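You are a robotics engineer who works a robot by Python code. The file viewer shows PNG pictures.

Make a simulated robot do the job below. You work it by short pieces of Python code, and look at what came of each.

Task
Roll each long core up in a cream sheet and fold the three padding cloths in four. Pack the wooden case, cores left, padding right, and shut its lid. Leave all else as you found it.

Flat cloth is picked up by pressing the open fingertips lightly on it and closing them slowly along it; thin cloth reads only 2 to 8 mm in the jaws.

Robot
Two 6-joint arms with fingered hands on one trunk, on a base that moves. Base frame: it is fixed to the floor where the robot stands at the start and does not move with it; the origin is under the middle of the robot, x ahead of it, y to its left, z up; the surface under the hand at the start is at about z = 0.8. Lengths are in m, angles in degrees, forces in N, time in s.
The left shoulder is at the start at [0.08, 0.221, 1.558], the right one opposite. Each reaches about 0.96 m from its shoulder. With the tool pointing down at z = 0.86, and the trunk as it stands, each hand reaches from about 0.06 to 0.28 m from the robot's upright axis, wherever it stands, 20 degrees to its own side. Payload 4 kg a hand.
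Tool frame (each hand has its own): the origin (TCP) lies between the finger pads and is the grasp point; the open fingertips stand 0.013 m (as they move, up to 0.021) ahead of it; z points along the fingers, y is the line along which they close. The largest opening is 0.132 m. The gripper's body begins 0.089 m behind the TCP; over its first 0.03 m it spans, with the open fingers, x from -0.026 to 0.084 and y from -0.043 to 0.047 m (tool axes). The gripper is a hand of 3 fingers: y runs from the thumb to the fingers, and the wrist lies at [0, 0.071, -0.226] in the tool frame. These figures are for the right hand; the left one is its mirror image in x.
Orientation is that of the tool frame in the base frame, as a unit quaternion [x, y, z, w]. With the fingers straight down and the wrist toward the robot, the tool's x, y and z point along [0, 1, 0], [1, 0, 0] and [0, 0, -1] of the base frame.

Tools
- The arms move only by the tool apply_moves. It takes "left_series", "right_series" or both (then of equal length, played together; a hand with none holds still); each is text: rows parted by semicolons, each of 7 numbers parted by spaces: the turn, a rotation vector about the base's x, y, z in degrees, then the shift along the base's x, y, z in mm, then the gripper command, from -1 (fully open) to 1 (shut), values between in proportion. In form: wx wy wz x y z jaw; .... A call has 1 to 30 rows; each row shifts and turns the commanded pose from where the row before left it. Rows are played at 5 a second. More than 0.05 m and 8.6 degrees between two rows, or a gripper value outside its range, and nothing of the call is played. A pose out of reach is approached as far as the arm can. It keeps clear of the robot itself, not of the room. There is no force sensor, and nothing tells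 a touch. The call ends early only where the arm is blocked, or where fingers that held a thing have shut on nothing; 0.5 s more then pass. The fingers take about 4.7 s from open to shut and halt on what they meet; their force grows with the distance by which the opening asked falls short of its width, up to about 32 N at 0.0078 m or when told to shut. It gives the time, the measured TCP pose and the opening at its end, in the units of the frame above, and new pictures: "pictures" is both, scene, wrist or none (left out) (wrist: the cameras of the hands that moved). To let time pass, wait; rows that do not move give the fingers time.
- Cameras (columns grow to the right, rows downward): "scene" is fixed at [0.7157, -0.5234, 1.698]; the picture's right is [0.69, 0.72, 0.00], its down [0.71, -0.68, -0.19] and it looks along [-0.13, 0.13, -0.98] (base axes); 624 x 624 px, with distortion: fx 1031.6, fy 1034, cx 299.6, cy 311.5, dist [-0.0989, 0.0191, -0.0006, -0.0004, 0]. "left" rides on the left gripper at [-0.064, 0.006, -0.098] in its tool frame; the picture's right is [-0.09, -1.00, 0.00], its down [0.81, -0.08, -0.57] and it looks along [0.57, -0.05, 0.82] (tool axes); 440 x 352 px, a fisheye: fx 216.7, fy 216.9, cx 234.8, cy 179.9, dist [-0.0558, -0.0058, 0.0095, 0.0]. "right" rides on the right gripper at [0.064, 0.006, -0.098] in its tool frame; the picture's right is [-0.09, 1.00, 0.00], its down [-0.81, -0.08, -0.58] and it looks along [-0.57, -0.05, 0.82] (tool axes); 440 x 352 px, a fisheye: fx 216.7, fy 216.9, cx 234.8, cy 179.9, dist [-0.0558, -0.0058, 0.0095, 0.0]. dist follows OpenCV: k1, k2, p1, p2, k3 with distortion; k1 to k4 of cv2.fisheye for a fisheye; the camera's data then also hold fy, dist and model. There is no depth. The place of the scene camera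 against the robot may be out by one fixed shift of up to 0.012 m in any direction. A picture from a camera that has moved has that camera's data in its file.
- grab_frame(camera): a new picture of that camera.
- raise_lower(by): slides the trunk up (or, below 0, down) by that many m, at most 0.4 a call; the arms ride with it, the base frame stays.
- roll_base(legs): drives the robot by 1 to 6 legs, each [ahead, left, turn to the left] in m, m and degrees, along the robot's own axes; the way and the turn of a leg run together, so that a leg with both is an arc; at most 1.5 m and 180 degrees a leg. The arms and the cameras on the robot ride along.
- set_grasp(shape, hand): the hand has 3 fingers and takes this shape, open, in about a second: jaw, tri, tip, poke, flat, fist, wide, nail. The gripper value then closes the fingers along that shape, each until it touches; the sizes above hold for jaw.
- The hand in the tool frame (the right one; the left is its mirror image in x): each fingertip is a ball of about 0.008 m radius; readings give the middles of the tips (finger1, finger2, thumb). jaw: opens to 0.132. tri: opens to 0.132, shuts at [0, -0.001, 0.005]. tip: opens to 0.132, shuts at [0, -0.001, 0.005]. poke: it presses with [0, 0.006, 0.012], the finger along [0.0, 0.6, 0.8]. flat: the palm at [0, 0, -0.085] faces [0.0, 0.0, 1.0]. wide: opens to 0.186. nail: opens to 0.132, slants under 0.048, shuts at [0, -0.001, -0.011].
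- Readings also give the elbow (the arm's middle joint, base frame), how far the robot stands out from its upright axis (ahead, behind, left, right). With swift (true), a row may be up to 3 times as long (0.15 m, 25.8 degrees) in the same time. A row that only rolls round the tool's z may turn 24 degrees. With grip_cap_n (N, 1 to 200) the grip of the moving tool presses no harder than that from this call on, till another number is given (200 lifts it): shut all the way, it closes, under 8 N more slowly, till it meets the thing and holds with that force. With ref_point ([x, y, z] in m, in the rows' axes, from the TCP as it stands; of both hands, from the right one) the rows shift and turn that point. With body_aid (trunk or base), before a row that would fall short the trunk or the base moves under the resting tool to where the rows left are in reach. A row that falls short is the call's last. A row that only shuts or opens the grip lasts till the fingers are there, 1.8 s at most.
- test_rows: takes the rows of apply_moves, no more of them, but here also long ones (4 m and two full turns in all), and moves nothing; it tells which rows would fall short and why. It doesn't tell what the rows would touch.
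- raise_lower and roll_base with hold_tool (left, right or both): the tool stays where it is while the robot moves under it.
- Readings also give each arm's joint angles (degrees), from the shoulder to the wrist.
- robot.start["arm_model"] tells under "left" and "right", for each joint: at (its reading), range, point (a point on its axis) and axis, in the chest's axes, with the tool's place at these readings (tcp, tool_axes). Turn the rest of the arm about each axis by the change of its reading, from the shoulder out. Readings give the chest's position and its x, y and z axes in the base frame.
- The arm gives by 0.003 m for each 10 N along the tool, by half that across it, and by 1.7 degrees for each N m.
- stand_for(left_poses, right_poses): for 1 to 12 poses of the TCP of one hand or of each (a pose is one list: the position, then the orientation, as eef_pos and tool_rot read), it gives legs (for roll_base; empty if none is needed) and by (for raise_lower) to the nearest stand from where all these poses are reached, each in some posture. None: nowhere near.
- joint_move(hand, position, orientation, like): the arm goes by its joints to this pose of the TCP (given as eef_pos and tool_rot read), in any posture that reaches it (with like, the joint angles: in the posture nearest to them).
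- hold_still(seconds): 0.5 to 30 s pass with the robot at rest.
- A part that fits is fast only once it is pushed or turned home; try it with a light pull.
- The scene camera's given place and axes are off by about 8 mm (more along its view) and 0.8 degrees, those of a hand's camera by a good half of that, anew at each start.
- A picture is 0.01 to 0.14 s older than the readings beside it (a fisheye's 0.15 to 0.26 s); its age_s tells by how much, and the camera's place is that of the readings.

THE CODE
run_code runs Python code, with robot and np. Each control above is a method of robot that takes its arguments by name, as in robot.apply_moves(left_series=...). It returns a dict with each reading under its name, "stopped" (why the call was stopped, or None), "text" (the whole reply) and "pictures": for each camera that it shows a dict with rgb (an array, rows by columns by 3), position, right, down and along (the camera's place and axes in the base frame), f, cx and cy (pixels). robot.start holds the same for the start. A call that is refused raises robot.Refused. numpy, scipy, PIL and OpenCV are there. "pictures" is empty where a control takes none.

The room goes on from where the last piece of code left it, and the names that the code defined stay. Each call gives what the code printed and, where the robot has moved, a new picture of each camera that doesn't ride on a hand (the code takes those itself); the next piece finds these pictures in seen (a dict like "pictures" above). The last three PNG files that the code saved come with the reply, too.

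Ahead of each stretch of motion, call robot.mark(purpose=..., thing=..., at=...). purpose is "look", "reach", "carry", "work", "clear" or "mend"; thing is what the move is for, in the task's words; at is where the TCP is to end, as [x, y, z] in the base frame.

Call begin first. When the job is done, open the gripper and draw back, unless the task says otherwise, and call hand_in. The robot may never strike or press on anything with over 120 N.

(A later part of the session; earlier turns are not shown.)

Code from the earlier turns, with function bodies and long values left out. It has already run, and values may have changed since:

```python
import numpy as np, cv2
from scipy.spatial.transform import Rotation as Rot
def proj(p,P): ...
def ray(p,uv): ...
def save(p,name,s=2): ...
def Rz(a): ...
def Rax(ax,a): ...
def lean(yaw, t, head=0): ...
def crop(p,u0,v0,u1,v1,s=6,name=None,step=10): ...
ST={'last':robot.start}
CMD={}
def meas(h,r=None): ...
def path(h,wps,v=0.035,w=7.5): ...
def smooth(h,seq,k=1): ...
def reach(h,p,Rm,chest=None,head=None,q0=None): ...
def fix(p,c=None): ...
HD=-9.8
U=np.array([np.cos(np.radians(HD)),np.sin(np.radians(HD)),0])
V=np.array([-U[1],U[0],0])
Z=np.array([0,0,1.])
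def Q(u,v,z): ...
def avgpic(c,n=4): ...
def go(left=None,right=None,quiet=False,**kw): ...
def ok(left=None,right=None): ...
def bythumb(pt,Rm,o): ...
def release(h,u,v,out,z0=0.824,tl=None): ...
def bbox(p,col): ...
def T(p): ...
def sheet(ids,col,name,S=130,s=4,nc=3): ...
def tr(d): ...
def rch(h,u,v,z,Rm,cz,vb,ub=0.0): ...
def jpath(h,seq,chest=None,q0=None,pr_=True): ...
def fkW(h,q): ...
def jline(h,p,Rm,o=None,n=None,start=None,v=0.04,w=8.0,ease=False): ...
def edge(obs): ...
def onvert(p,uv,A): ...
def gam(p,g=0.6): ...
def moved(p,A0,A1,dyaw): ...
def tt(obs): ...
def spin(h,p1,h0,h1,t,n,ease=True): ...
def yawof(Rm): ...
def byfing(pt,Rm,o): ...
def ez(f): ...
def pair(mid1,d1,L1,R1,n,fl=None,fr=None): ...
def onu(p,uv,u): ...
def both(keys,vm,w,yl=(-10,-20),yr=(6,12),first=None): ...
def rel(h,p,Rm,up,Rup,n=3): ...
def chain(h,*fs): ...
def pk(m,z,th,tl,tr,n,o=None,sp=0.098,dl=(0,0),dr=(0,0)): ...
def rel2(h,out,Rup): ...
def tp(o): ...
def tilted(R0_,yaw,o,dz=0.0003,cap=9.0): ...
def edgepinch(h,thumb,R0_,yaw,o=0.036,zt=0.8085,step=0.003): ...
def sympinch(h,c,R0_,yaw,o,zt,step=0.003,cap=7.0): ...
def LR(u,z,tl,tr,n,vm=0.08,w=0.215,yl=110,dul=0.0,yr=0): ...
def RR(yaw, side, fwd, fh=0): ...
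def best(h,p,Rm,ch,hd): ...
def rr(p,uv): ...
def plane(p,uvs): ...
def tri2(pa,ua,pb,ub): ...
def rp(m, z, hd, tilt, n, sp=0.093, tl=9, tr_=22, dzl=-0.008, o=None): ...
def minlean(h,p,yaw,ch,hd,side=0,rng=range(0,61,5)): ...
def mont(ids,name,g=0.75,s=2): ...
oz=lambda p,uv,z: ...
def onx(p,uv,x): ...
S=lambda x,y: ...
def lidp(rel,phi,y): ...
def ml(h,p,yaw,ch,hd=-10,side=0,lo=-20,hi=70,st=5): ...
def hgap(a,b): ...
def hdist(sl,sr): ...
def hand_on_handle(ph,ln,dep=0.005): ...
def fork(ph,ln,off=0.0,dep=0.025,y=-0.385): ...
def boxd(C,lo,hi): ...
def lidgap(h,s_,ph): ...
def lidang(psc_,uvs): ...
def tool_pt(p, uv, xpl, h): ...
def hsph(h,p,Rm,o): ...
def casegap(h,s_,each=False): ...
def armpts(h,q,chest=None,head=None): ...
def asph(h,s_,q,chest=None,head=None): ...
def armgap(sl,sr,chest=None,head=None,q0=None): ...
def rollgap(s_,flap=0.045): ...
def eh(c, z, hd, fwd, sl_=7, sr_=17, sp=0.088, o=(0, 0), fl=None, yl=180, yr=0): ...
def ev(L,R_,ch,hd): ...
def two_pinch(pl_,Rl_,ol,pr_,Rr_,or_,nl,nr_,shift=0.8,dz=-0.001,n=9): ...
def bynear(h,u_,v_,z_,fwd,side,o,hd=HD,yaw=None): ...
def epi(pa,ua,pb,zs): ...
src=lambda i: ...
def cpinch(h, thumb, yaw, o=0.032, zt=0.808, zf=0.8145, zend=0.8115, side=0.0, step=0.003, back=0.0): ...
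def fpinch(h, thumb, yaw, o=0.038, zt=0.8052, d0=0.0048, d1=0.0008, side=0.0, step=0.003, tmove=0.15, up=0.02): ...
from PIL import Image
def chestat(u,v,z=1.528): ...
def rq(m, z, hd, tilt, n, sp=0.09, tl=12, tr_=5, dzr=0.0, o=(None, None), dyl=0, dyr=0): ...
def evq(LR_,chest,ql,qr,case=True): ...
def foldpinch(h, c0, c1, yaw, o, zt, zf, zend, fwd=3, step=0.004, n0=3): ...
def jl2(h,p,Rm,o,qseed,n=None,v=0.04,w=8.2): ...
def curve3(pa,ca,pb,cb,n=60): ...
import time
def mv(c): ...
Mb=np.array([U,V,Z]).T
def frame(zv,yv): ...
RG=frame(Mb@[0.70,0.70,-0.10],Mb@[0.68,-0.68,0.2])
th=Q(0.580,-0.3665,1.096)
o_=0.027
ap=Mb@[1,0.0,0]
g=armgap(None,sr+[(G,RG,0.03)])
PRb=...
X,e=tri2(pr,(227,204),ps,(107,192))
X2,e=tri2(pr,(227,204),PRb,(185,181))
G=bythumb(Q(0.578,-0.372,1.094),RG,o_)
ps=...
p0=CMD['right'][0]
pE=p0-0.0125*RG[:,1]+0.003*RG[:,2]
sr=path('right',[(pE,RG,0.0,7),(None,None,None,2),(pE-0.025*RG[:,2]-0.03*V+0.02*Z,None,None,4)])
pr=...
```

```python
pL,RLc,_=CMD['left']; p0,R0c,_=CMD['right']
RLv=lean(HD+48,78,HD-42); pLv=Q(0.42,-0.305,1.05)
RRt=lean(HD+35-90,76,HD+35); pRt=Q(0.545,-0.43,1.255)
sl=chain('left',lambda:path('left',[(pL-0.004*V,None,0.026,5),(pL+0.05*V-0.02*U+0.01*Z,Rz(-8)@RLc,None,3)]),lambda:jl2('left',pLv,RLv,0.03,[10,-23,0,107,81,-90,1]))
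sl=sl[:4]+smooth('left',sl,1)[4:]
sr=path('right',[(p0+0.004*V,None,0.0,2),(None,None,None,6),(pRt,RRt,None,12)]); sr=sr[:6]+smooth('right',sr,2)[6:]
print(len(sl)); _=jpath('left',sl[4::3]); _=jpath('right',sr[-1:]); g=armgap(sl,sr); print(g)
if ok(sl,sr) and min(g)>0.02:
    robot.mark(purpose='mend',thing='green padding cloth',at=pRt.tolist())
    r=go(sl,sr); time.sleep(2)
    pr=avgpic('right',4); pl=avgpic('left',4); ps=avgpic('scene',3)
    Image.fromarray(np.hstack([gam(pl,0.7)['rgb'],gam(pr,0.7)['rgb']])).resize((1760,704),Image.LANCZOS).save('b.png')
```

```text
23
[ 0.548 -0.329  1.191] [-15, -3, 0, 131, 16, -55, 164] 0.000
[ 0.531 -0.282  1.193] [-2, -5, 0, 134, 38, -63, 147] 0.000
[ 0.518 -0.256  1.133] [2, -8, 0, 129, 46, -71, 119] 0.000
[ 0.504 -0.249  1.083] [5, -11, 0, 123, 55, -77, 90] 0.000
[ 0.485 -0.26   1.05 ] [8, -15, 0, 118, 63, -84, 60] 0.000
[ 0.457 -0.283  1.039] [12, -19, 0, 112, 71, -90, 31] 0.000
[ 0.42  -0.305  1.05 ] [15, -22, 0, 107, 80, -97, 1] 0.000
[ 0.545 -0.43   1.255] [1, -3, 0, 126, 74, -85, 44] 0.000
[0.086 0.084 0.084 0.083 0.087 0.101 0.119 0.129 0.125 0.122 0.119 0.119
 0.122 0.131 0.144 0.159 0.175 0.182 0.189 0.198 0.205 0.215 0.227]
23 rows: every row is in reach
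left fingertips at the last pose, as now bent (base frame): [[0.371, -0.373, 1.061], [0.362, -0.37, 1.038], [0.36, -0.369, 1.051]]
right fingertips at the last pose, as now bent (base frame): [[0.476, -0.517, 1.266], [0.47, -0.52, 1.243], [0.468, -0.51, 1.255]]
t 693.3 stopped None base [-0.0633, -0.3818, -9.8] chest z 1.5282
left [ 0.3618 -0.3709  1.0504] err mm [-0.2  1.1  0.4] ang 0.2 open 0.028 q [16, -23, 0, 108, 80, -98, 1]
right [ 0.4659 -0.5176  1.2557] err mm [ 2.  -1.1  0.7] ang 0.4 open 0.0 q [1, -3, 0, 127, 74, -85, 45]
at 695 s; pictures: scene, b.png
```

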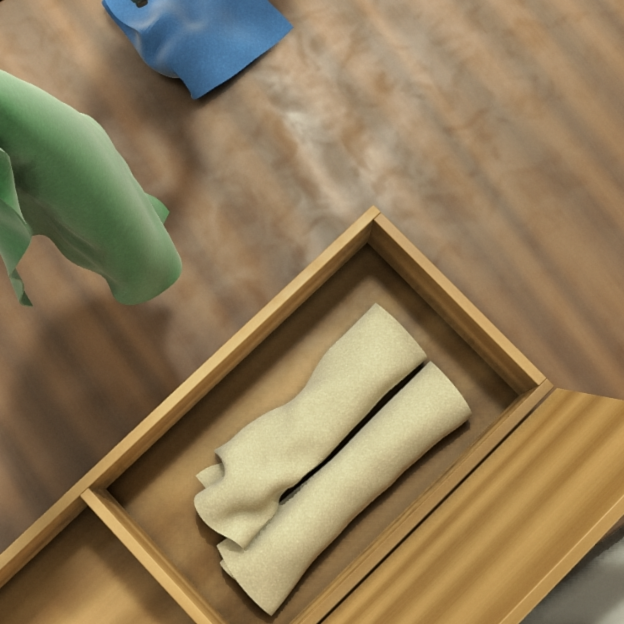

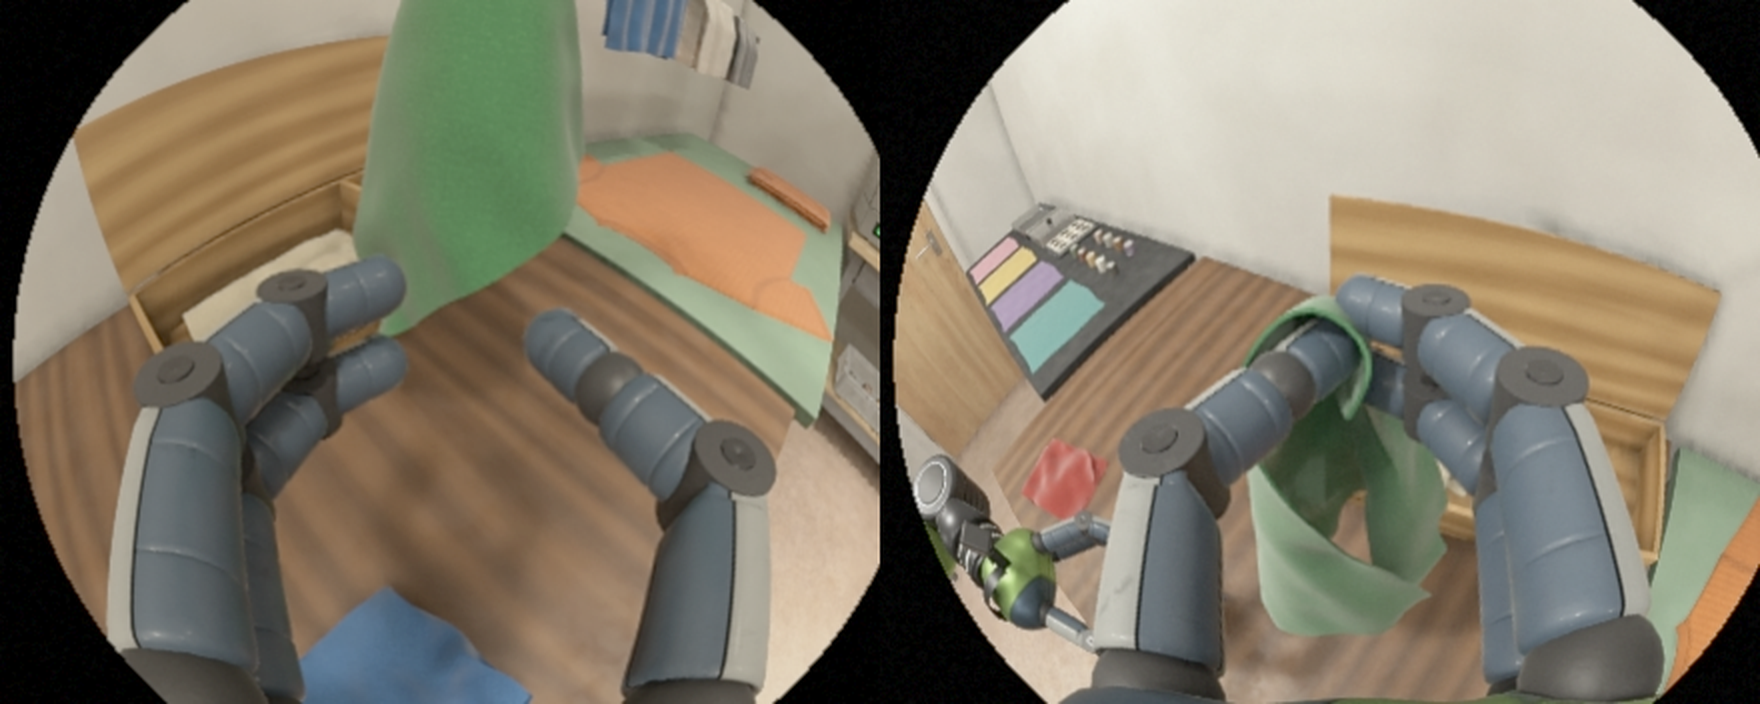

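```python
pr=avgpic('right',6); crop(gam(pr,.6),170,180,310,330,6,'a.png'); ps=avgpic('scene',4); crop(gam(ps,.7),0,60,200,320,4,'c.png')
pRm=meas('right')[0]
for uv in [(275,297),(283,273),(247,313),(200,313)]:
    d=ray(fix(pr),uv)[0]; c=fix(pr)['position']
    t=min(np.arange(0.2,0.45,0.002),key=lambda t:abs(np.linalg.norm(c+t*d-pRm)-0.24)); Y=c+t*d; print(uv,T(Y).round(3),proj(fix(ps),Y).round(0),proj(fix(pl),Y).round(0))
```

```text
(275, 297) [ 0.544 -0.478  1.019] [ -4. 269.] [267.  82.]
(283, 273) [ 0.583 -0.469  1.021] [ 36. 308.] [243.  74.]
(247, 313) [ 0.503 -0.456  1.022] [ -9. 202.] [281.  95.]
(200, 313) [ 0.464 -0.404  1.033] [ 25. 111.] [280. 112.]
at 695 s; pictures: a.png, c.png
```

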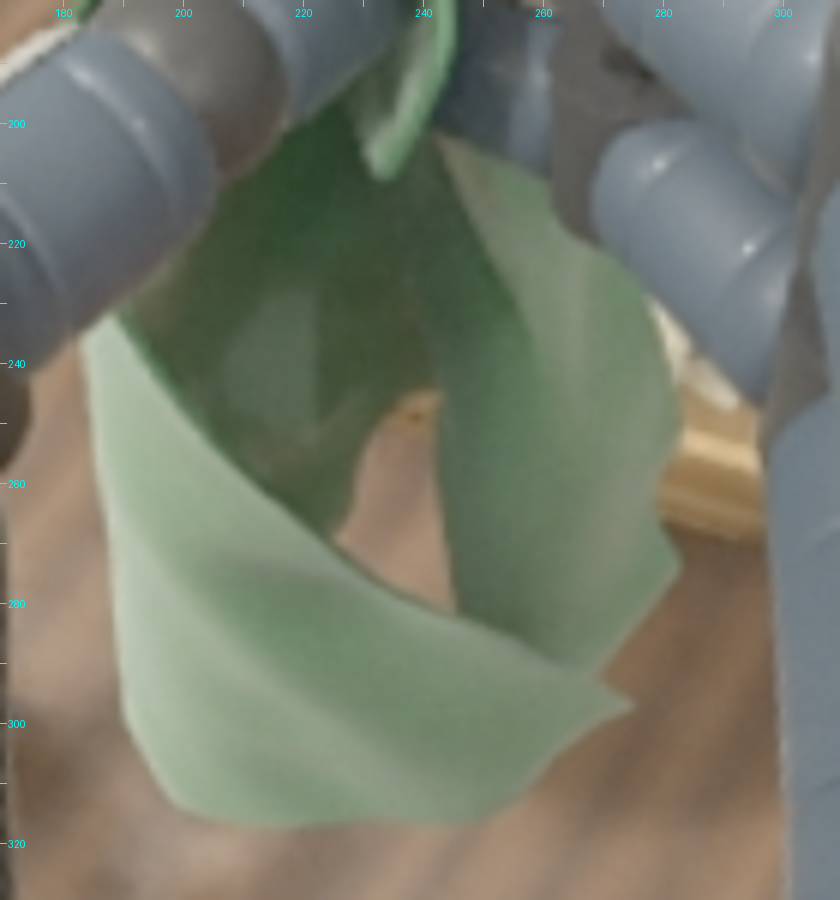

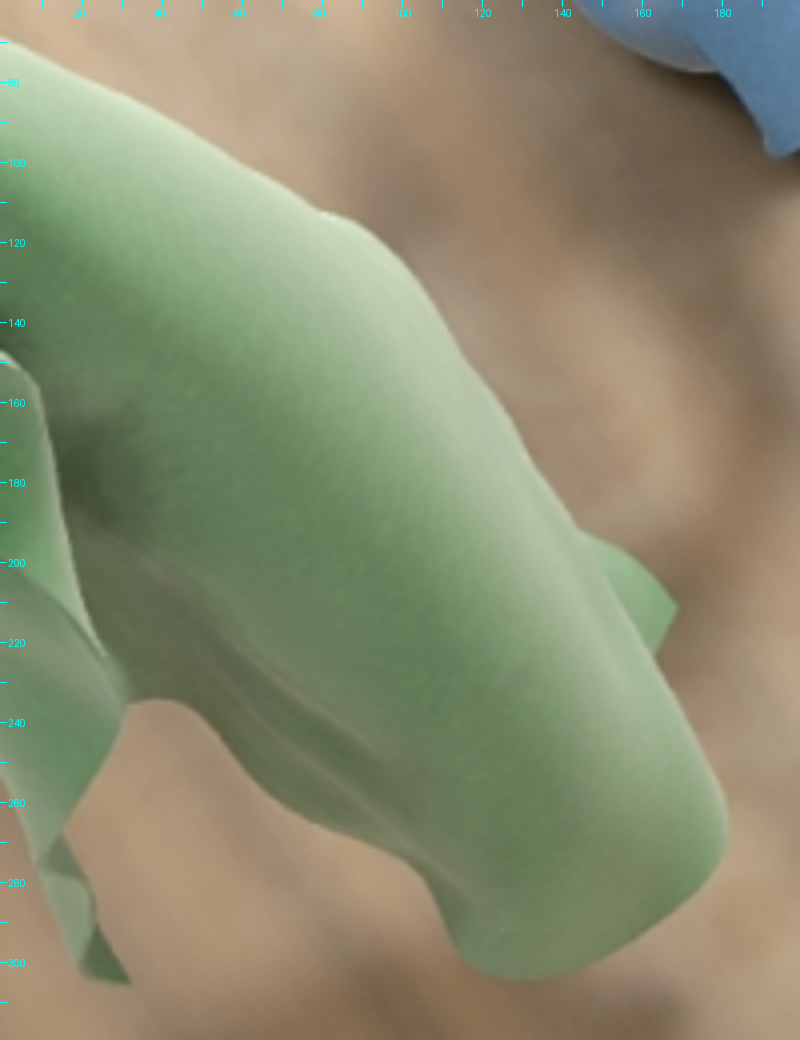

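```python
pRt=Q(0.56,-0.43,1.25)
for yw,t,lh in ((-135,35,25),(-145,35,25),(-140,42,25),(-135,42,40)):
    a=reach('right',pRt,lean(HD+yw,t,HD+lh),q0=[-15,-2,0,131,16,-55,150]); print(yw,t,lh,np.round(a[0]).astype(int).tolist(),round(a[1],3))
RRt=lean(HD-135,36,HD+28)
sr=smooth('right',jl2('right',pRt,RRt,0.0,[-15,-2,0,131,16,-55,150],w=6.5),1); sr+=[sr[-1]]*5
_=jpath('right',sr[::4]); g=armgap(None,sr); print(g)
if ok(None,sr) and min(g)>0.02:
    robot.mark(purpose='mend',thing='green padding cloth',at=pRt.tolist())
    r=go(None,sr); time.sleep(2)
    pr=avgpic('right',4); pl=avgpic('left',4); ps=avgpic('scene',3)
    Image.fromarray(np.hstack([gam(pl,0.7)['rgb'],gam(pr,0.7)['rgb']])).resize((1760,704),Image.LANCZOS).save('b.png')
```

```text
-135 35 25 [-13, 7, 0, 133, 26, -69, 151] 0.0
-145 35 25 [-15, 6, 0, 133, 17, -66, 163] 0.0
-140 42 25 [-14, 1, 0, 134, 25, -57, 153] 0.0
-135 42 40 [-7, 3, 0, 131, 41, -62, 148] 0.0
[ 0.55  -0.433  1.247] [0, -2, 0, 127, 71, -84, 52] 0.000
[ 0.561 -0.444  1.227] [-3, 0, 0, 128, 59, -80, 80] 0.000
[ 0.562 -0.449  1.223] [-7, 3, 0, 130, 47, -75, 108] 0.000
[ 0.56  -0.44   1.237] [-10, 5, 0, 132, 34, -70, 137] 0.000
[ 0.56 -0.43  1.25] [-12, 6, 0, 132, 28, -68, 151] 0.000
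[0.228 0.228 0.228 0.229 0.23  0.231 0.231 0.231 0.23  0.229 0.229 0.229
 0.229 0.23  0.232 0.232 0.232 0.232 0.232 0.232]
20 rows: every row is in reach
right fingertips at the last pose, as now bent (base frame): [[0.488, -0.531, 1.246], [0.475, -0.511, 1.243], [0.487, -0.516, 1.251]]
t 698.9 stopped None base [-0.0633, -0.3818, -9.8] chest z 1.5282
left [ 0.3617 -0.3707  1.0504] err mm [-0.3  1.3  0.4] ang 0.2 open 0.028 q [16, -23, 0, 108, 80, -98, 1]
right [ 0.4804 -0.5198  1.2512] err mm [ 1.8 -0.8  1.2] ang 0.2 open 0.0 q [-13, 6, 0, 134, 28, -68, 152]
at 703 s; pictures: scene, b.png
```

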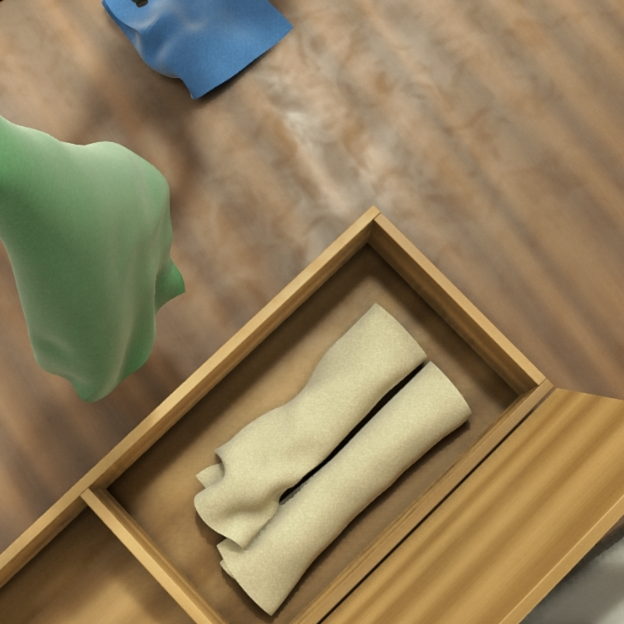

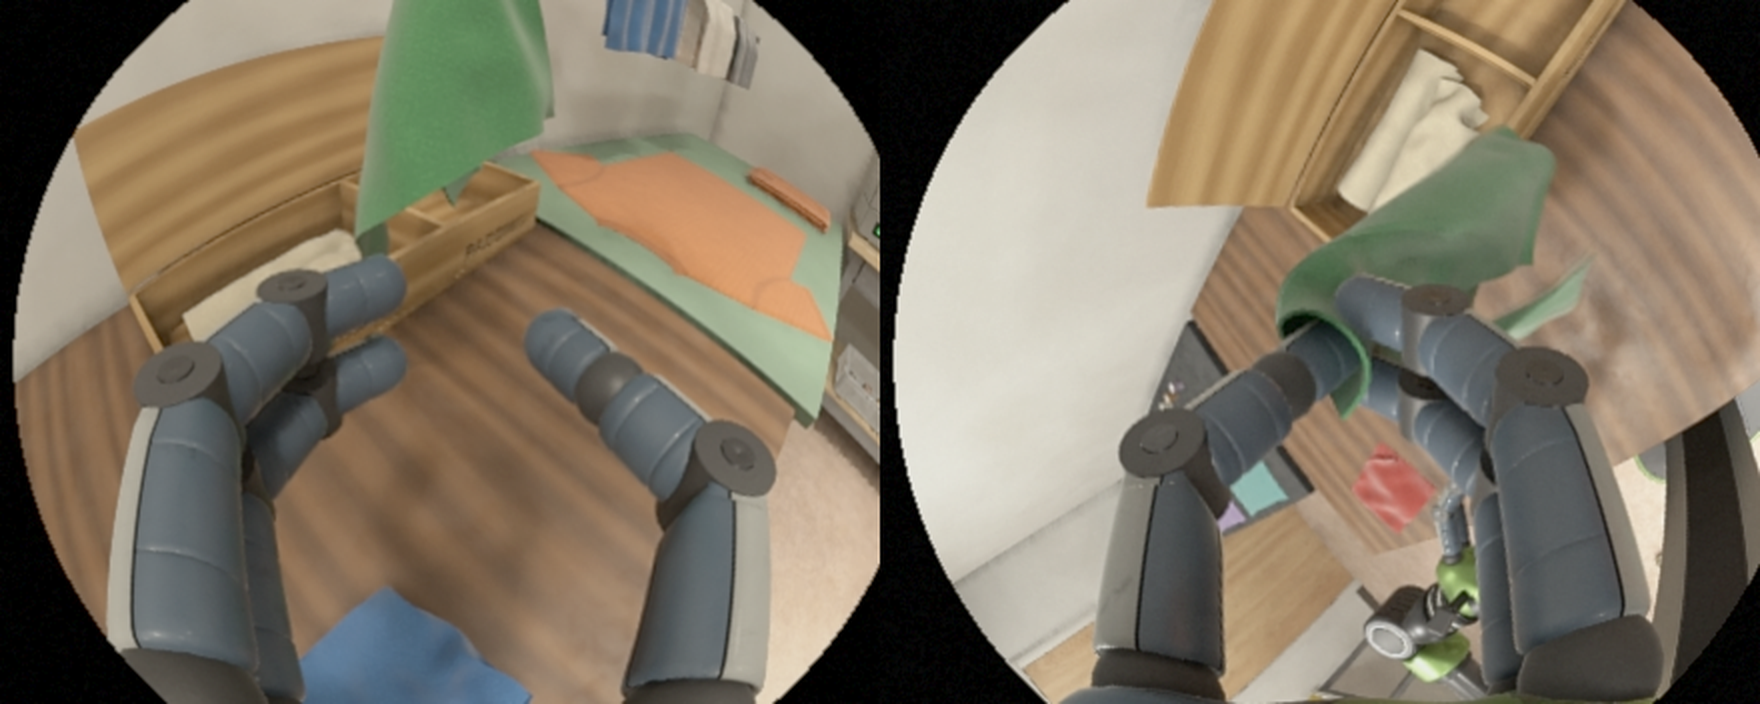

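```python
pr=avgpic('right',6); pl=avgpic('left',6); crop(gam(pr,.6),270,50,380,190,6,'a.png'); crop(gam(pl,.6),170,0,300,140,6,'b.png')
X,e=tri2(pr,(356,128),pl,(276,58)); print(T(X).round(4),e,np.linalg.norm(X-meas('right')[0]))
Eb=curve3(pr,[(350,148),(335,160),(320,168)],pl,[(276,58),(272,66),(250,77),(225,91),(200,104),(180,116)],20)
```

```text
[ 0.5293 -0.4668  1.0664] 0.00012749562555997647 0.1911360497998943
[350. 148.] [274.  62.] [ 0.514 -0.445  1.068] 0.0
[335. 160.] [256.  74.] [ 0.511 -0.414  1.056] 0.0004
[320. 168.] [232.  87.] [ 0.513 -0.384  1.046] 0.0003
at 703 s; pictures: a.png, b.png
```

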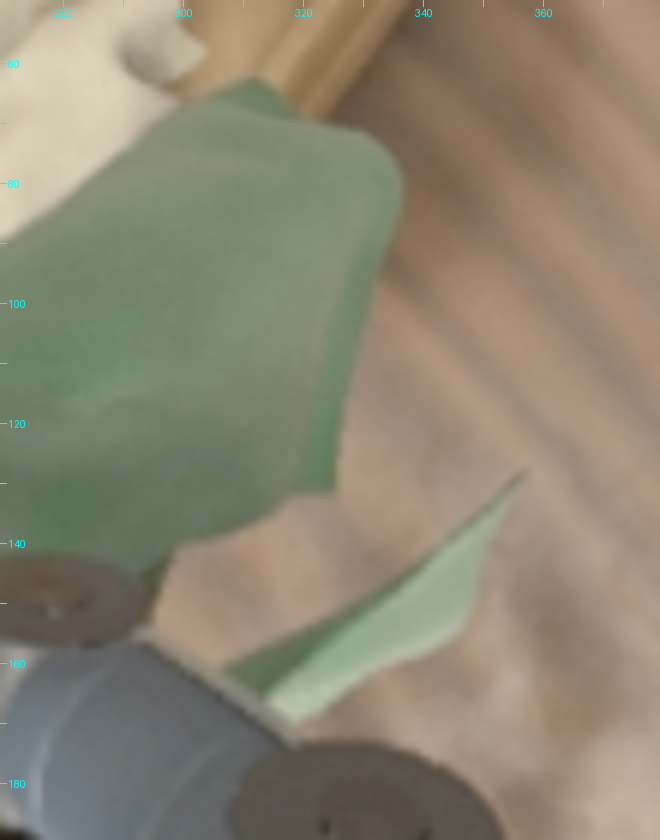

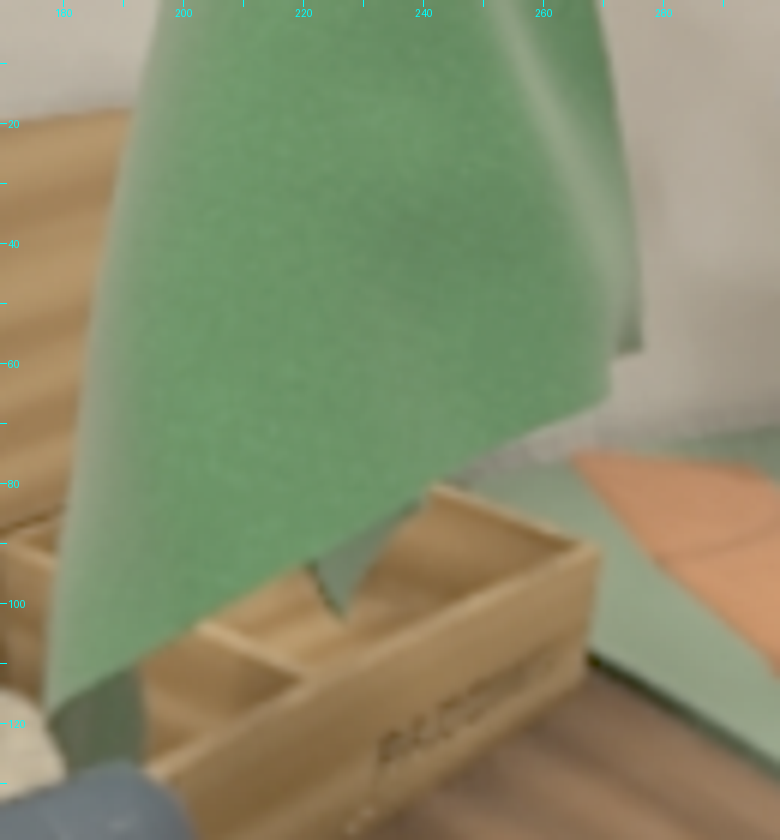

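```python
pRm=meas('right')[0]
for ua,ub in [((325,131),(227,102)),((312,62),(227,102))]:
    Y,e=tri2(pr,ua,pl,ub); print(ua,T(Y).round(3),round(e,4),np.linalg.norm(Y-pRm).round(3))
for ua,ub in [((312,62),(90,401)),((325,131),(30,340)),((337,78),(40,365))]:
    Y,e=tri2(pr,ua,ps,ub); print(ua,ub,T(Y).round(3),round(e,4),np.linalg.norm(Y-pRm).round(3),proj(fix(pl),Y).round())
for uv in [(325,131),(318,132),(300,140),(330,100),(337,78)]:
    d=ray(fix(pr),uv)[0]; c=fix(pr)['position']
    for L_ in (0.21,0.24):
        t=min(np.arange(0.2,0.45,0.002),key=lambda t:abs(np.linalg.norm(c+t*d-pRm)-L_)); Y=c+t*d; print(uv,L_,T(Y).round(3),proj(fix(ps),Y).round(0),proj(fix(pl),Y).round(0))
```

```text
(325, 131) [ 0.55  -0.412  1.004] 0.0013 0.248
(312, 62) [ 0.646 -0.477  0.952] 0.0275 0.315
(312, 62) (90, 401) [ 0.65  -0.473  0.98 ] 0.004 0.288 [217.  83.]
(325, 131) (30, 340) [ 0.582 -0.455  1.071] 0.078 0.183 [240.  43.]
(337, 78) (40, 365) [ 0.605 -0.488  0.972] 0.0098 0.288 [240.  94.]
(325, 131) 0.21 [ 0.55  -0.423  1.041] [ 61. 224.] [236.  72.]
(325, 131) 0.24 [ 0.55  -0.415  1.012] [ 80. 228.] [229.  94.]
(318, 132) 0.21 [ 0.555 -0.414  1.042] [ 76. 222.] [228.  72.]
(318, 132) 0.24 [ 0.555 -0.405  1.013] [ 96. 227.] [220.  93.]
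(300, 140) 0.21 [ 0.562 -0.386  1.046] [117. 205.] [205.  71.]
(300, 140) 0.24 [ 0.563 -0.374  1.018] [139. 209.] [196.  94.]
(330, 100) 0.21 [ 0.578 -0.459  1.045] [ 35. 285.] [243.  61.]
(330, 100) 0.24 [ 0.581 -0.454  1.013] [ 55. 295.] [236.  80.]
(337, 78) 0.21 [ 0.592 -0.488  1.051] [  5. 327.] [251.  53.]
(337, 78) 0.24 [ 0.597 -0.486  1.019] [ 24. 339.] [245.  70.]
at 703 s; pictures: none, as the robot has not moved
```

```python
Xc,e=tri2(pr,(325,131),pl,(227,102)); PLa=pl; PRa=pr
eb=Mb@[0.57,-0.8,-0.2]; eu=Mb@[0.1,0.25,0.96]
RG=frame(Mb@[0.85,-0.52,0.10],Mb@[0.62,0.74,-0.2])
G=Xc+0.016*eb+0.019*eu-0.004*RG[:,2]
sl=smooth('left',path('left',[(G-0.11*RG[:,2]+0.004*Z,Rot.from_matrix([CMD['left'][1],RG]).mean().as_matrix(),0.028,4),(G-0.06*RG[:,2],RG,0.026,4)]),1)
_=jpath('left',sl[::2]+[(G,RG,0)]); g=armgap(sl+[(G,RG,0.03)],None); print(g, casegap('left',(G,RG,0.03)))
if ok(sl,None) and min(g)>0.015:
    robot.mark(purpose='reach',thing='second corner of the green padding cloth',at=G.tolist())
    r=go(sl,None); time.sleep(0.5)
    pl=avgpic('left',5); crop(gam(pl,.5),150,60,310,230,6,'a.png'); print(proj(fix(pl),Xc)); pr=avgpic('right',4); crop(gam(pr,.6),270,50,400,200,6,'b.png')
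```

```text
[ 0.431 -0.319  1.041] [11, -21, 0, 103, 83, -91, -1] 0.000
[ 0.454 -0.347  1.022] [3, -18, 0, 93, 91, -82, -8] 0.000
[ 0.475 -0.368  1.012] [-3, -14, 0, 85, 100, -75, -15] 0.000
[ 0.497 -0.381  1.013] [-8, -11, 0, 78, 109, -72, -22] 0.000
[ 0.558 -0.418  1.019] [-14, -1, 0, 67, 116, -67, -27] 0.000
[0.228 0.225 0.224 0.224 0.221 0.217 0.214 0.211 0.172] 0.12203963939964924
8 rows: every row is in reach
left fingertips at the last pose, as now bent (base frame): [[0.454, -0.452, 1.02], [0.452, -0.458, 0.997], [0.421, -0.487, 1.018]]
t 705.1 stopped None base [-0.0633, -0.3818, -9.8] chest z 1.5282
left [ 0.4334 -0.4671  1.0129] err mm [-0.5  0.7 -0.1] ang 0.2 open 0.0254 q [-9, -10, 0, 75, 114, -71, -26]
right [ 0.4803 -0.5199  1.2511] err mm [ 1.7 -0.9  1.1] ang 0.2 open 0.0 q [-13, 6, 0, 134, 28, -68, 152]
[225.54710623 147.49253076]
at 706 s; pictures: scene, a.png, b.png
```

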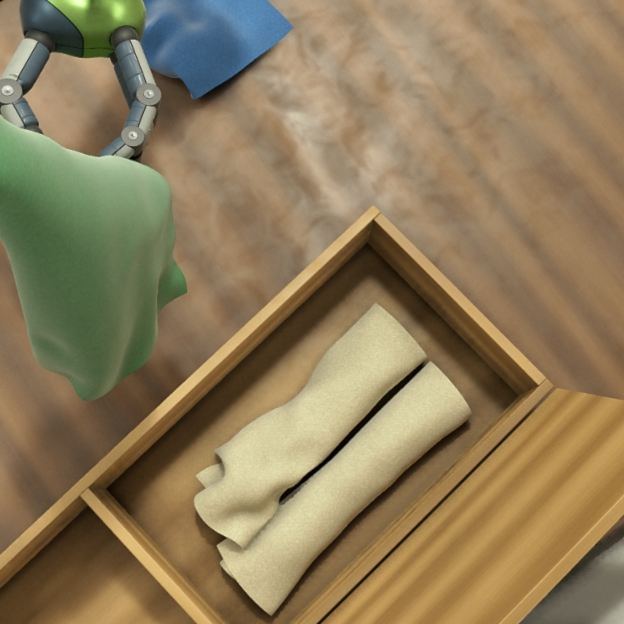

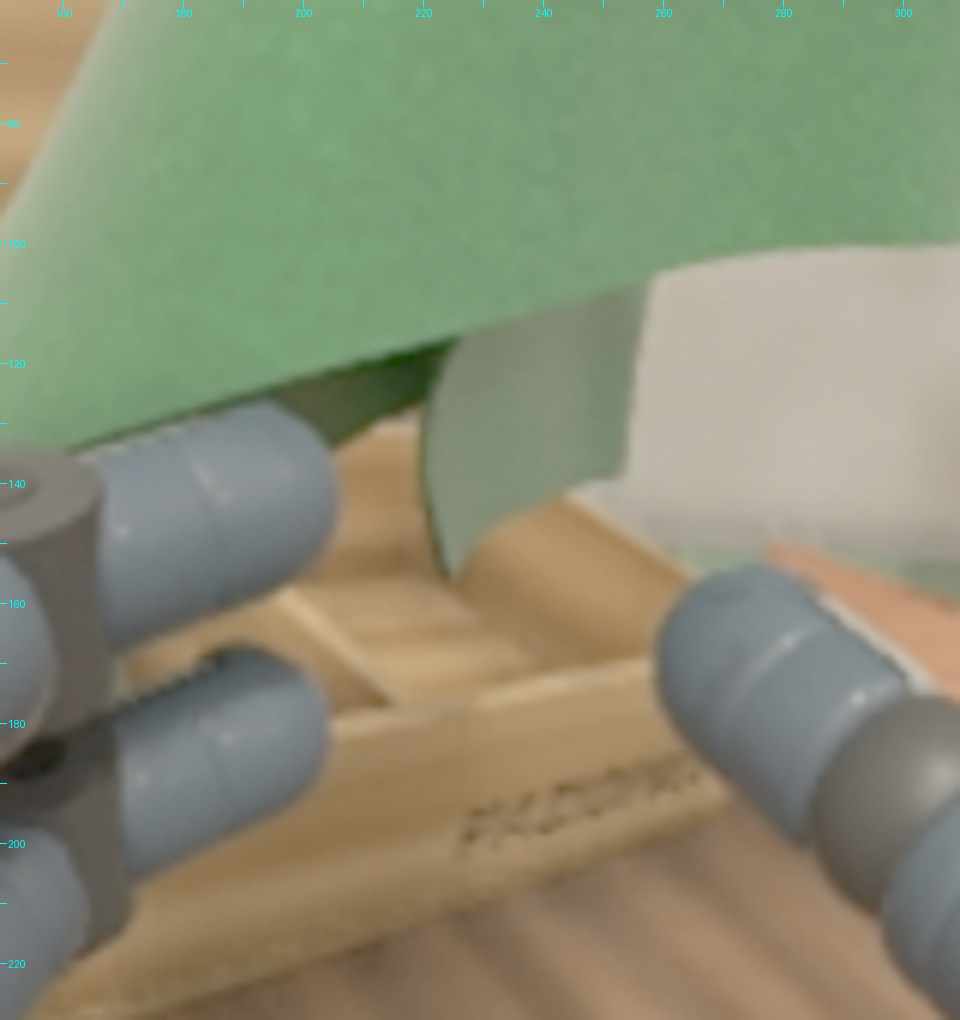

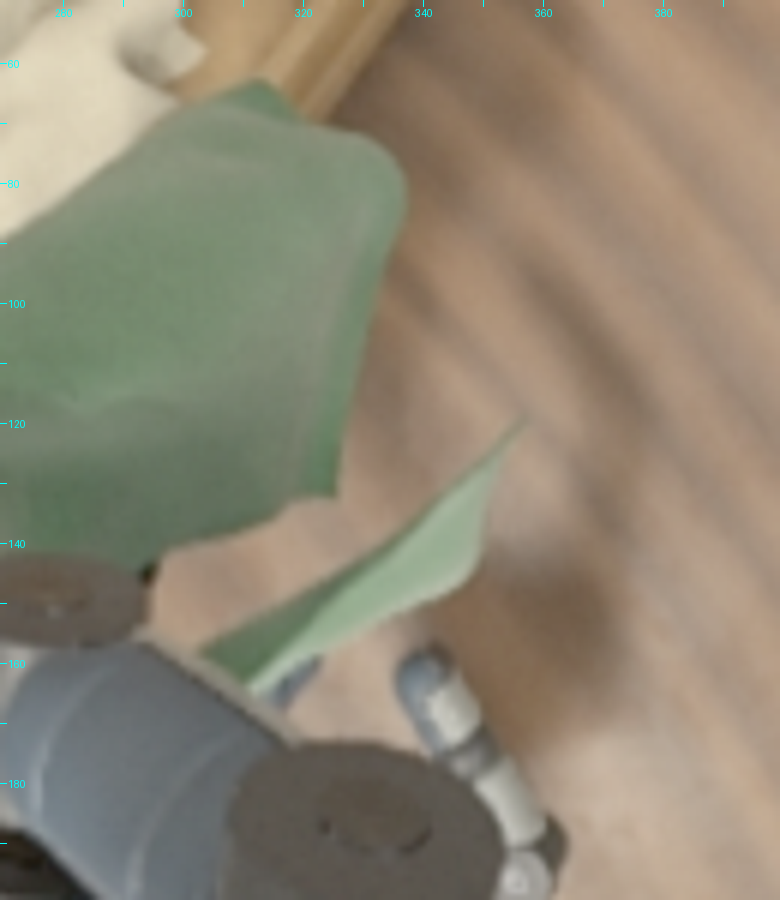

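```python
Xc2,e=tri2(pr,(325,132),pl,(225,156)); print(T(Xc).round(4),T(Xc2).round(4),e); Xc3,e=tri2(PLa,(227,102),pl,(225,156)); print(T(Xc3).round(4),e)
pc,Rm_=meas('left')[:2]; print(((Xc2-pc)@Rm_).round(4))
Eu=curve3(pl,[(221,145),(220,132),(223,121),(235,146),(245,141)],pr,[(325,132),(318,132),(310,137),(297,141)],20)
Eb=curve3(pl,[(230,149),(240,143),(253,138)],pr,[(325,132),(326,120),(331,100),(337,80)],20)
print(((Eu-pc)@Rm_).round(3)); print(((Eb-pc)@Rm_).round(3))
```

```text
[ 0.5505 -0.4124  1.0044] [ 0.5485 -0.4112  1.0006] 0.0008048890830822403
[ 0.5863 -0.4419  0.9808] 0.0014860841524743655
[0.0165 0.0045 0.0471]
[221. 145.] [322. 132.] [ 0.552 -0.408  1.007] 0.0001
[220. 132.] [318. 132.] [ 0.556 -0.406  1.016] 0.0001
[223. 121.] [316. 133.] [ 0.556 -0.406  1.025] 0.0001
[235. 146.] [325. 132.] [ 0.548 -0.415  1.01 ] 0.0033
[245. 141.] [325. 132.] [ 0.546 -0.418  1.016] 0.0076
[230. 149.] [326. 120.] [ 0.562 -0.425  1.   ] 0.0002
[240. 143.] [329. 107.] [ 0.574 -0.443  1.001] 0.0001
[253. 138.] [335.  87.] [ 0.591 -0.473  1.   ] 0.0002
[[ 0.009  0.008  0.049]
 [ 0.     0.009  0.052]
 [-0.008  0.008  0.053]
 [ 0.008 -0.001  0.049]
 [ 0.003 -0.006  0.05 ]]
[[ 0.02   0.001  0.066]
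 [ 0.023 -0.008  0.086]
 [ 0.03  -0.023  0.115]]
at 706 s; pictures: none, as the robot has not moved
```

```python
G=pc+Rm_@np.array([0.000,0.005,0.067]); RG2=Rax(RG[:,1],8)@RG
if RG2[2,2]<RG[2,2]: RG2=Rax(RG[:,1],-8)@RG
print(T(RG2[:,2]).round(2))
sl=smooth('left',path('left',[(pc+Rm_@np.array([0.012,0.003,0.015]),RG2,0.024,2),(pc+Rm_@np.array([0.008,0.005,0.045]),None,None,2),(G,None,None,2),(None,None,None,1)]),1)
_=jpath('left',sl[-1:])
if ok(sl,None):
    r=go(sl,None); time.sleep(0.5)
    pl=avgpic('left',5); crop(gam(pl,.5),150,60,310,230,6,'a.png'); pr=avgpic('right',4); crop(gam(pr,.6),270,50,400,200,6,'b.png')
```

```text
[ 0.84 -0.48  0.23]
[ 0.566 -0.417  1.019] [-14, 5, 0, 55, 124, -73, -40] 0.000
7 rows: every row is in reach
left fingertips at the last pose, as now bent (base frame): [[0.505, -0.492, 1.027], [0.506, -0.499, 1.004], [0.475, -0.525, 1.024]]
t 707.4 stopped None base [-0.0633, -0.3818, -9.8] chest z 1.5282
left [ 0.4866 -0.5071  1.0184] err mm [-0.2  0.4 -0.1] ang 0.3 open 0.0236 q [-14, 3, 0, 56, 124, -73, -40]
right [ 0.4806 -0.5203  1.2512] err mm [ 2.  -1.3  1.2] ang 0.2 open 0.0 q [-13, 6, 0, 134, 28, -68, 152]
at 711 s; pictures: scene, a.png, b.png
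```

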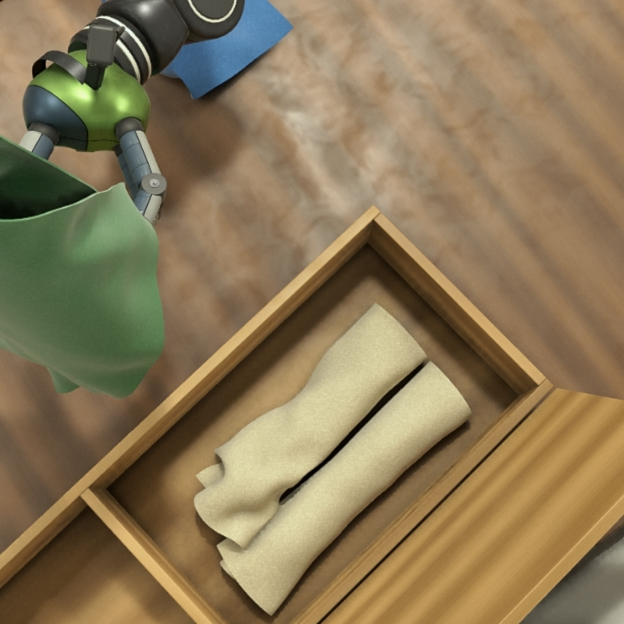

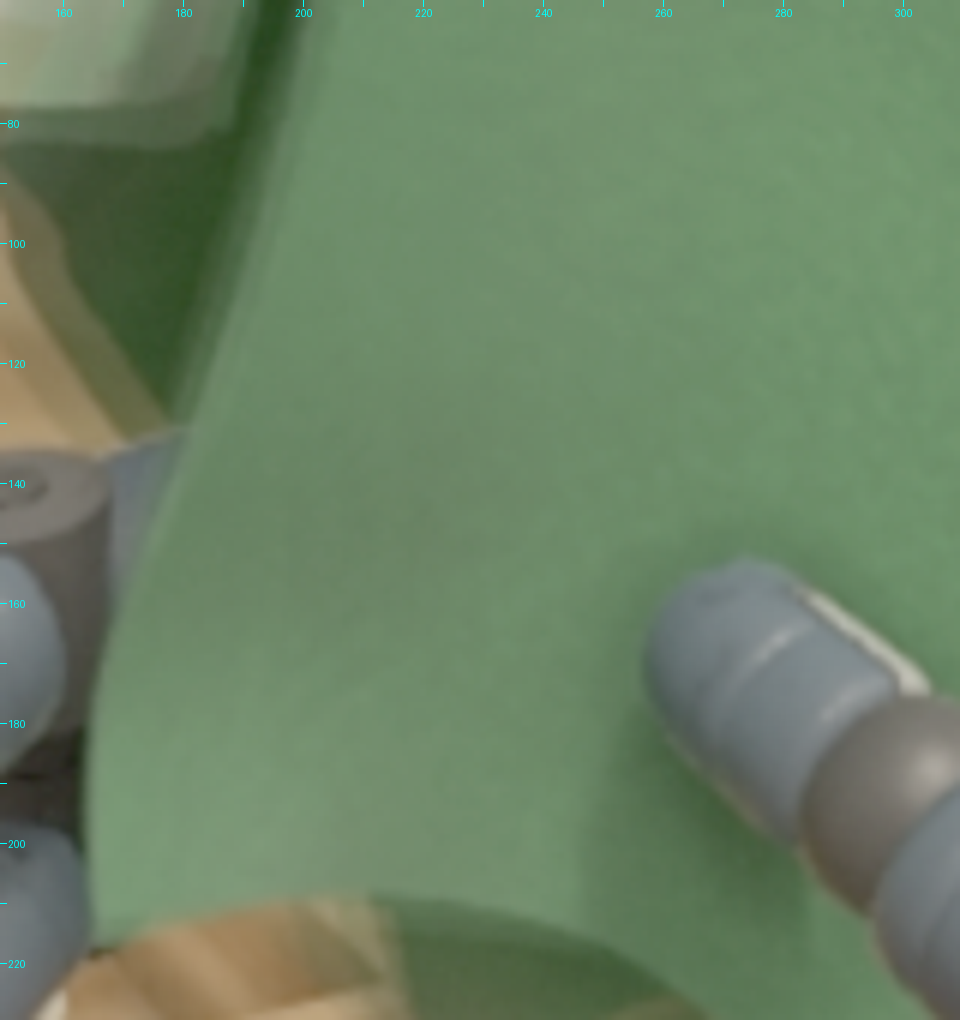

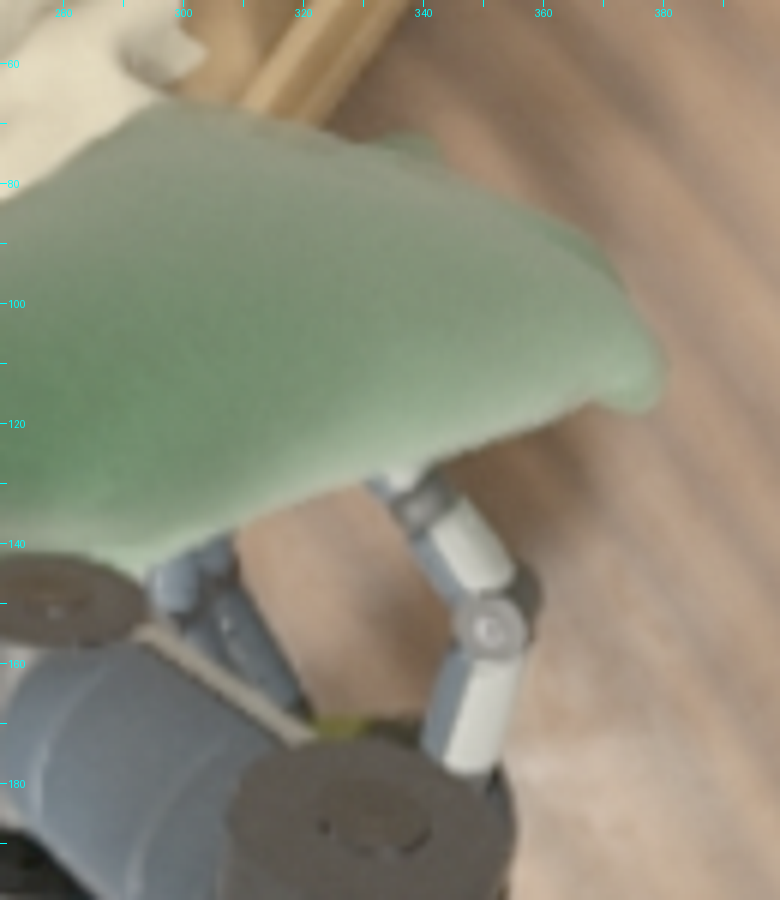

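```python
r=robot.hold_still(seconds=1.0); ST['last']=r
pl=avgpic('left',4); pr=avgpic('right',4); ps=avgpic('scene',3)
Image.fromarray(np.hstack([gam(pl,0.6)['rgb'],gam(pr,0.7)['rgb']])).resize((1760,704),Image.LANCZOS).save('b.png'); crop(gam(ps,.6),0,100,200,420,3,'c.png')
```

```text
at 713 s; pictures: scene, b.png, c.png
```

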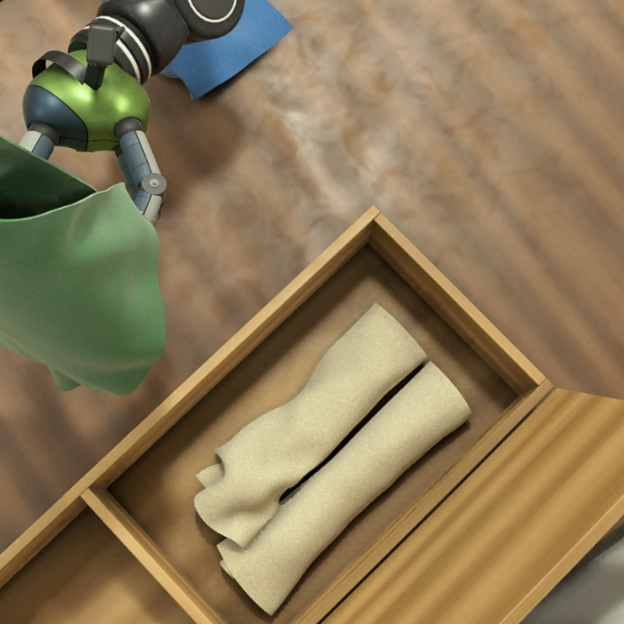

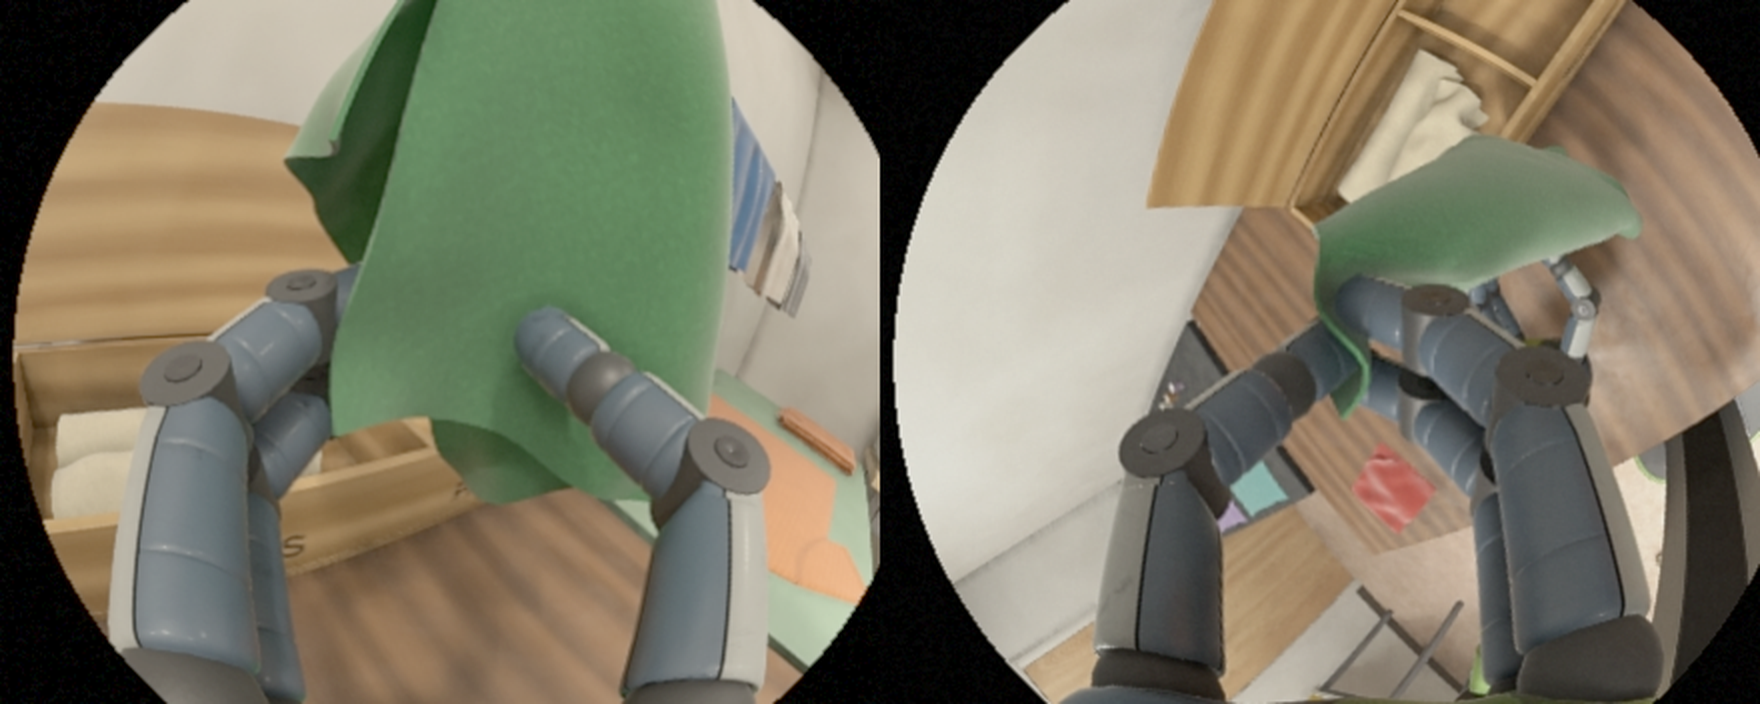

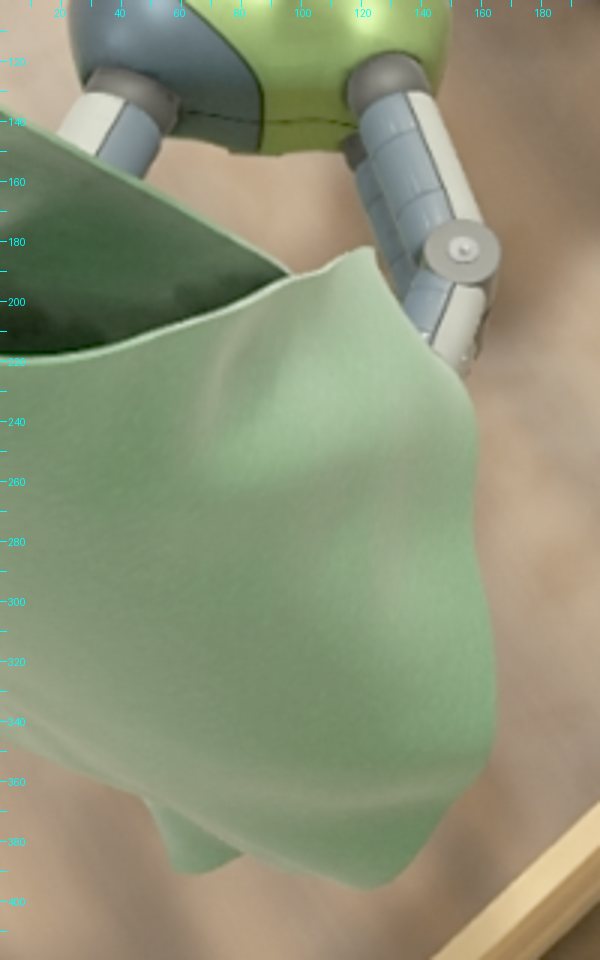

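```python
p0,Rn,_=CMD['left']
sl=path('left',[(p0+0.007*Rn[:,1]-0.007*Rn[:,2],None,0.016,3),(p0+0.016*Rn[:,1]-0.007*Rn[:,2],None,0.0,4),(None,None,None,2)])
if ok(sl,None):
    r=go(sl,None)
    pl=avgpic('left',4); save(gam(pl,.6),'l.png'); print(ST['last']['left_fingertips'],np.linalg.norm(meas('left')[0]-meas('right')[0]))
```

```text
9 rows: every row is in reach
left fingertips at the last pose, as now bent (base frame): [[0.509, -0.477, 1.021], [0.509, -0.484, 0.999], [0.481, -0.51, 1.019]]
t 714.7 stopped None base [-0.0633, -0.3818, -9.8] chest z 1.5282
left [ 0.4921 -0.4912  1.0129] err mm [-0.   0.4 -0.5] ang 0.3 open 0.0107 q [-11, 4, 0, 55, 122, -76, -39]
right [ 0.4809 -0.5203  1.2508] err mm [ 2.3 -1.3  0.8] ang 0.1 open 0.0 q [-13, 6, 0, 134, 28, -68, 152]
[[-0.0116, 0.005, 0.0023], [0.0119, 0.0076, 0.0023], [-0.0002, -0.0046, -0.0004]] 0.23993469944966275
at 717 s; pictures: scene, l.png
```

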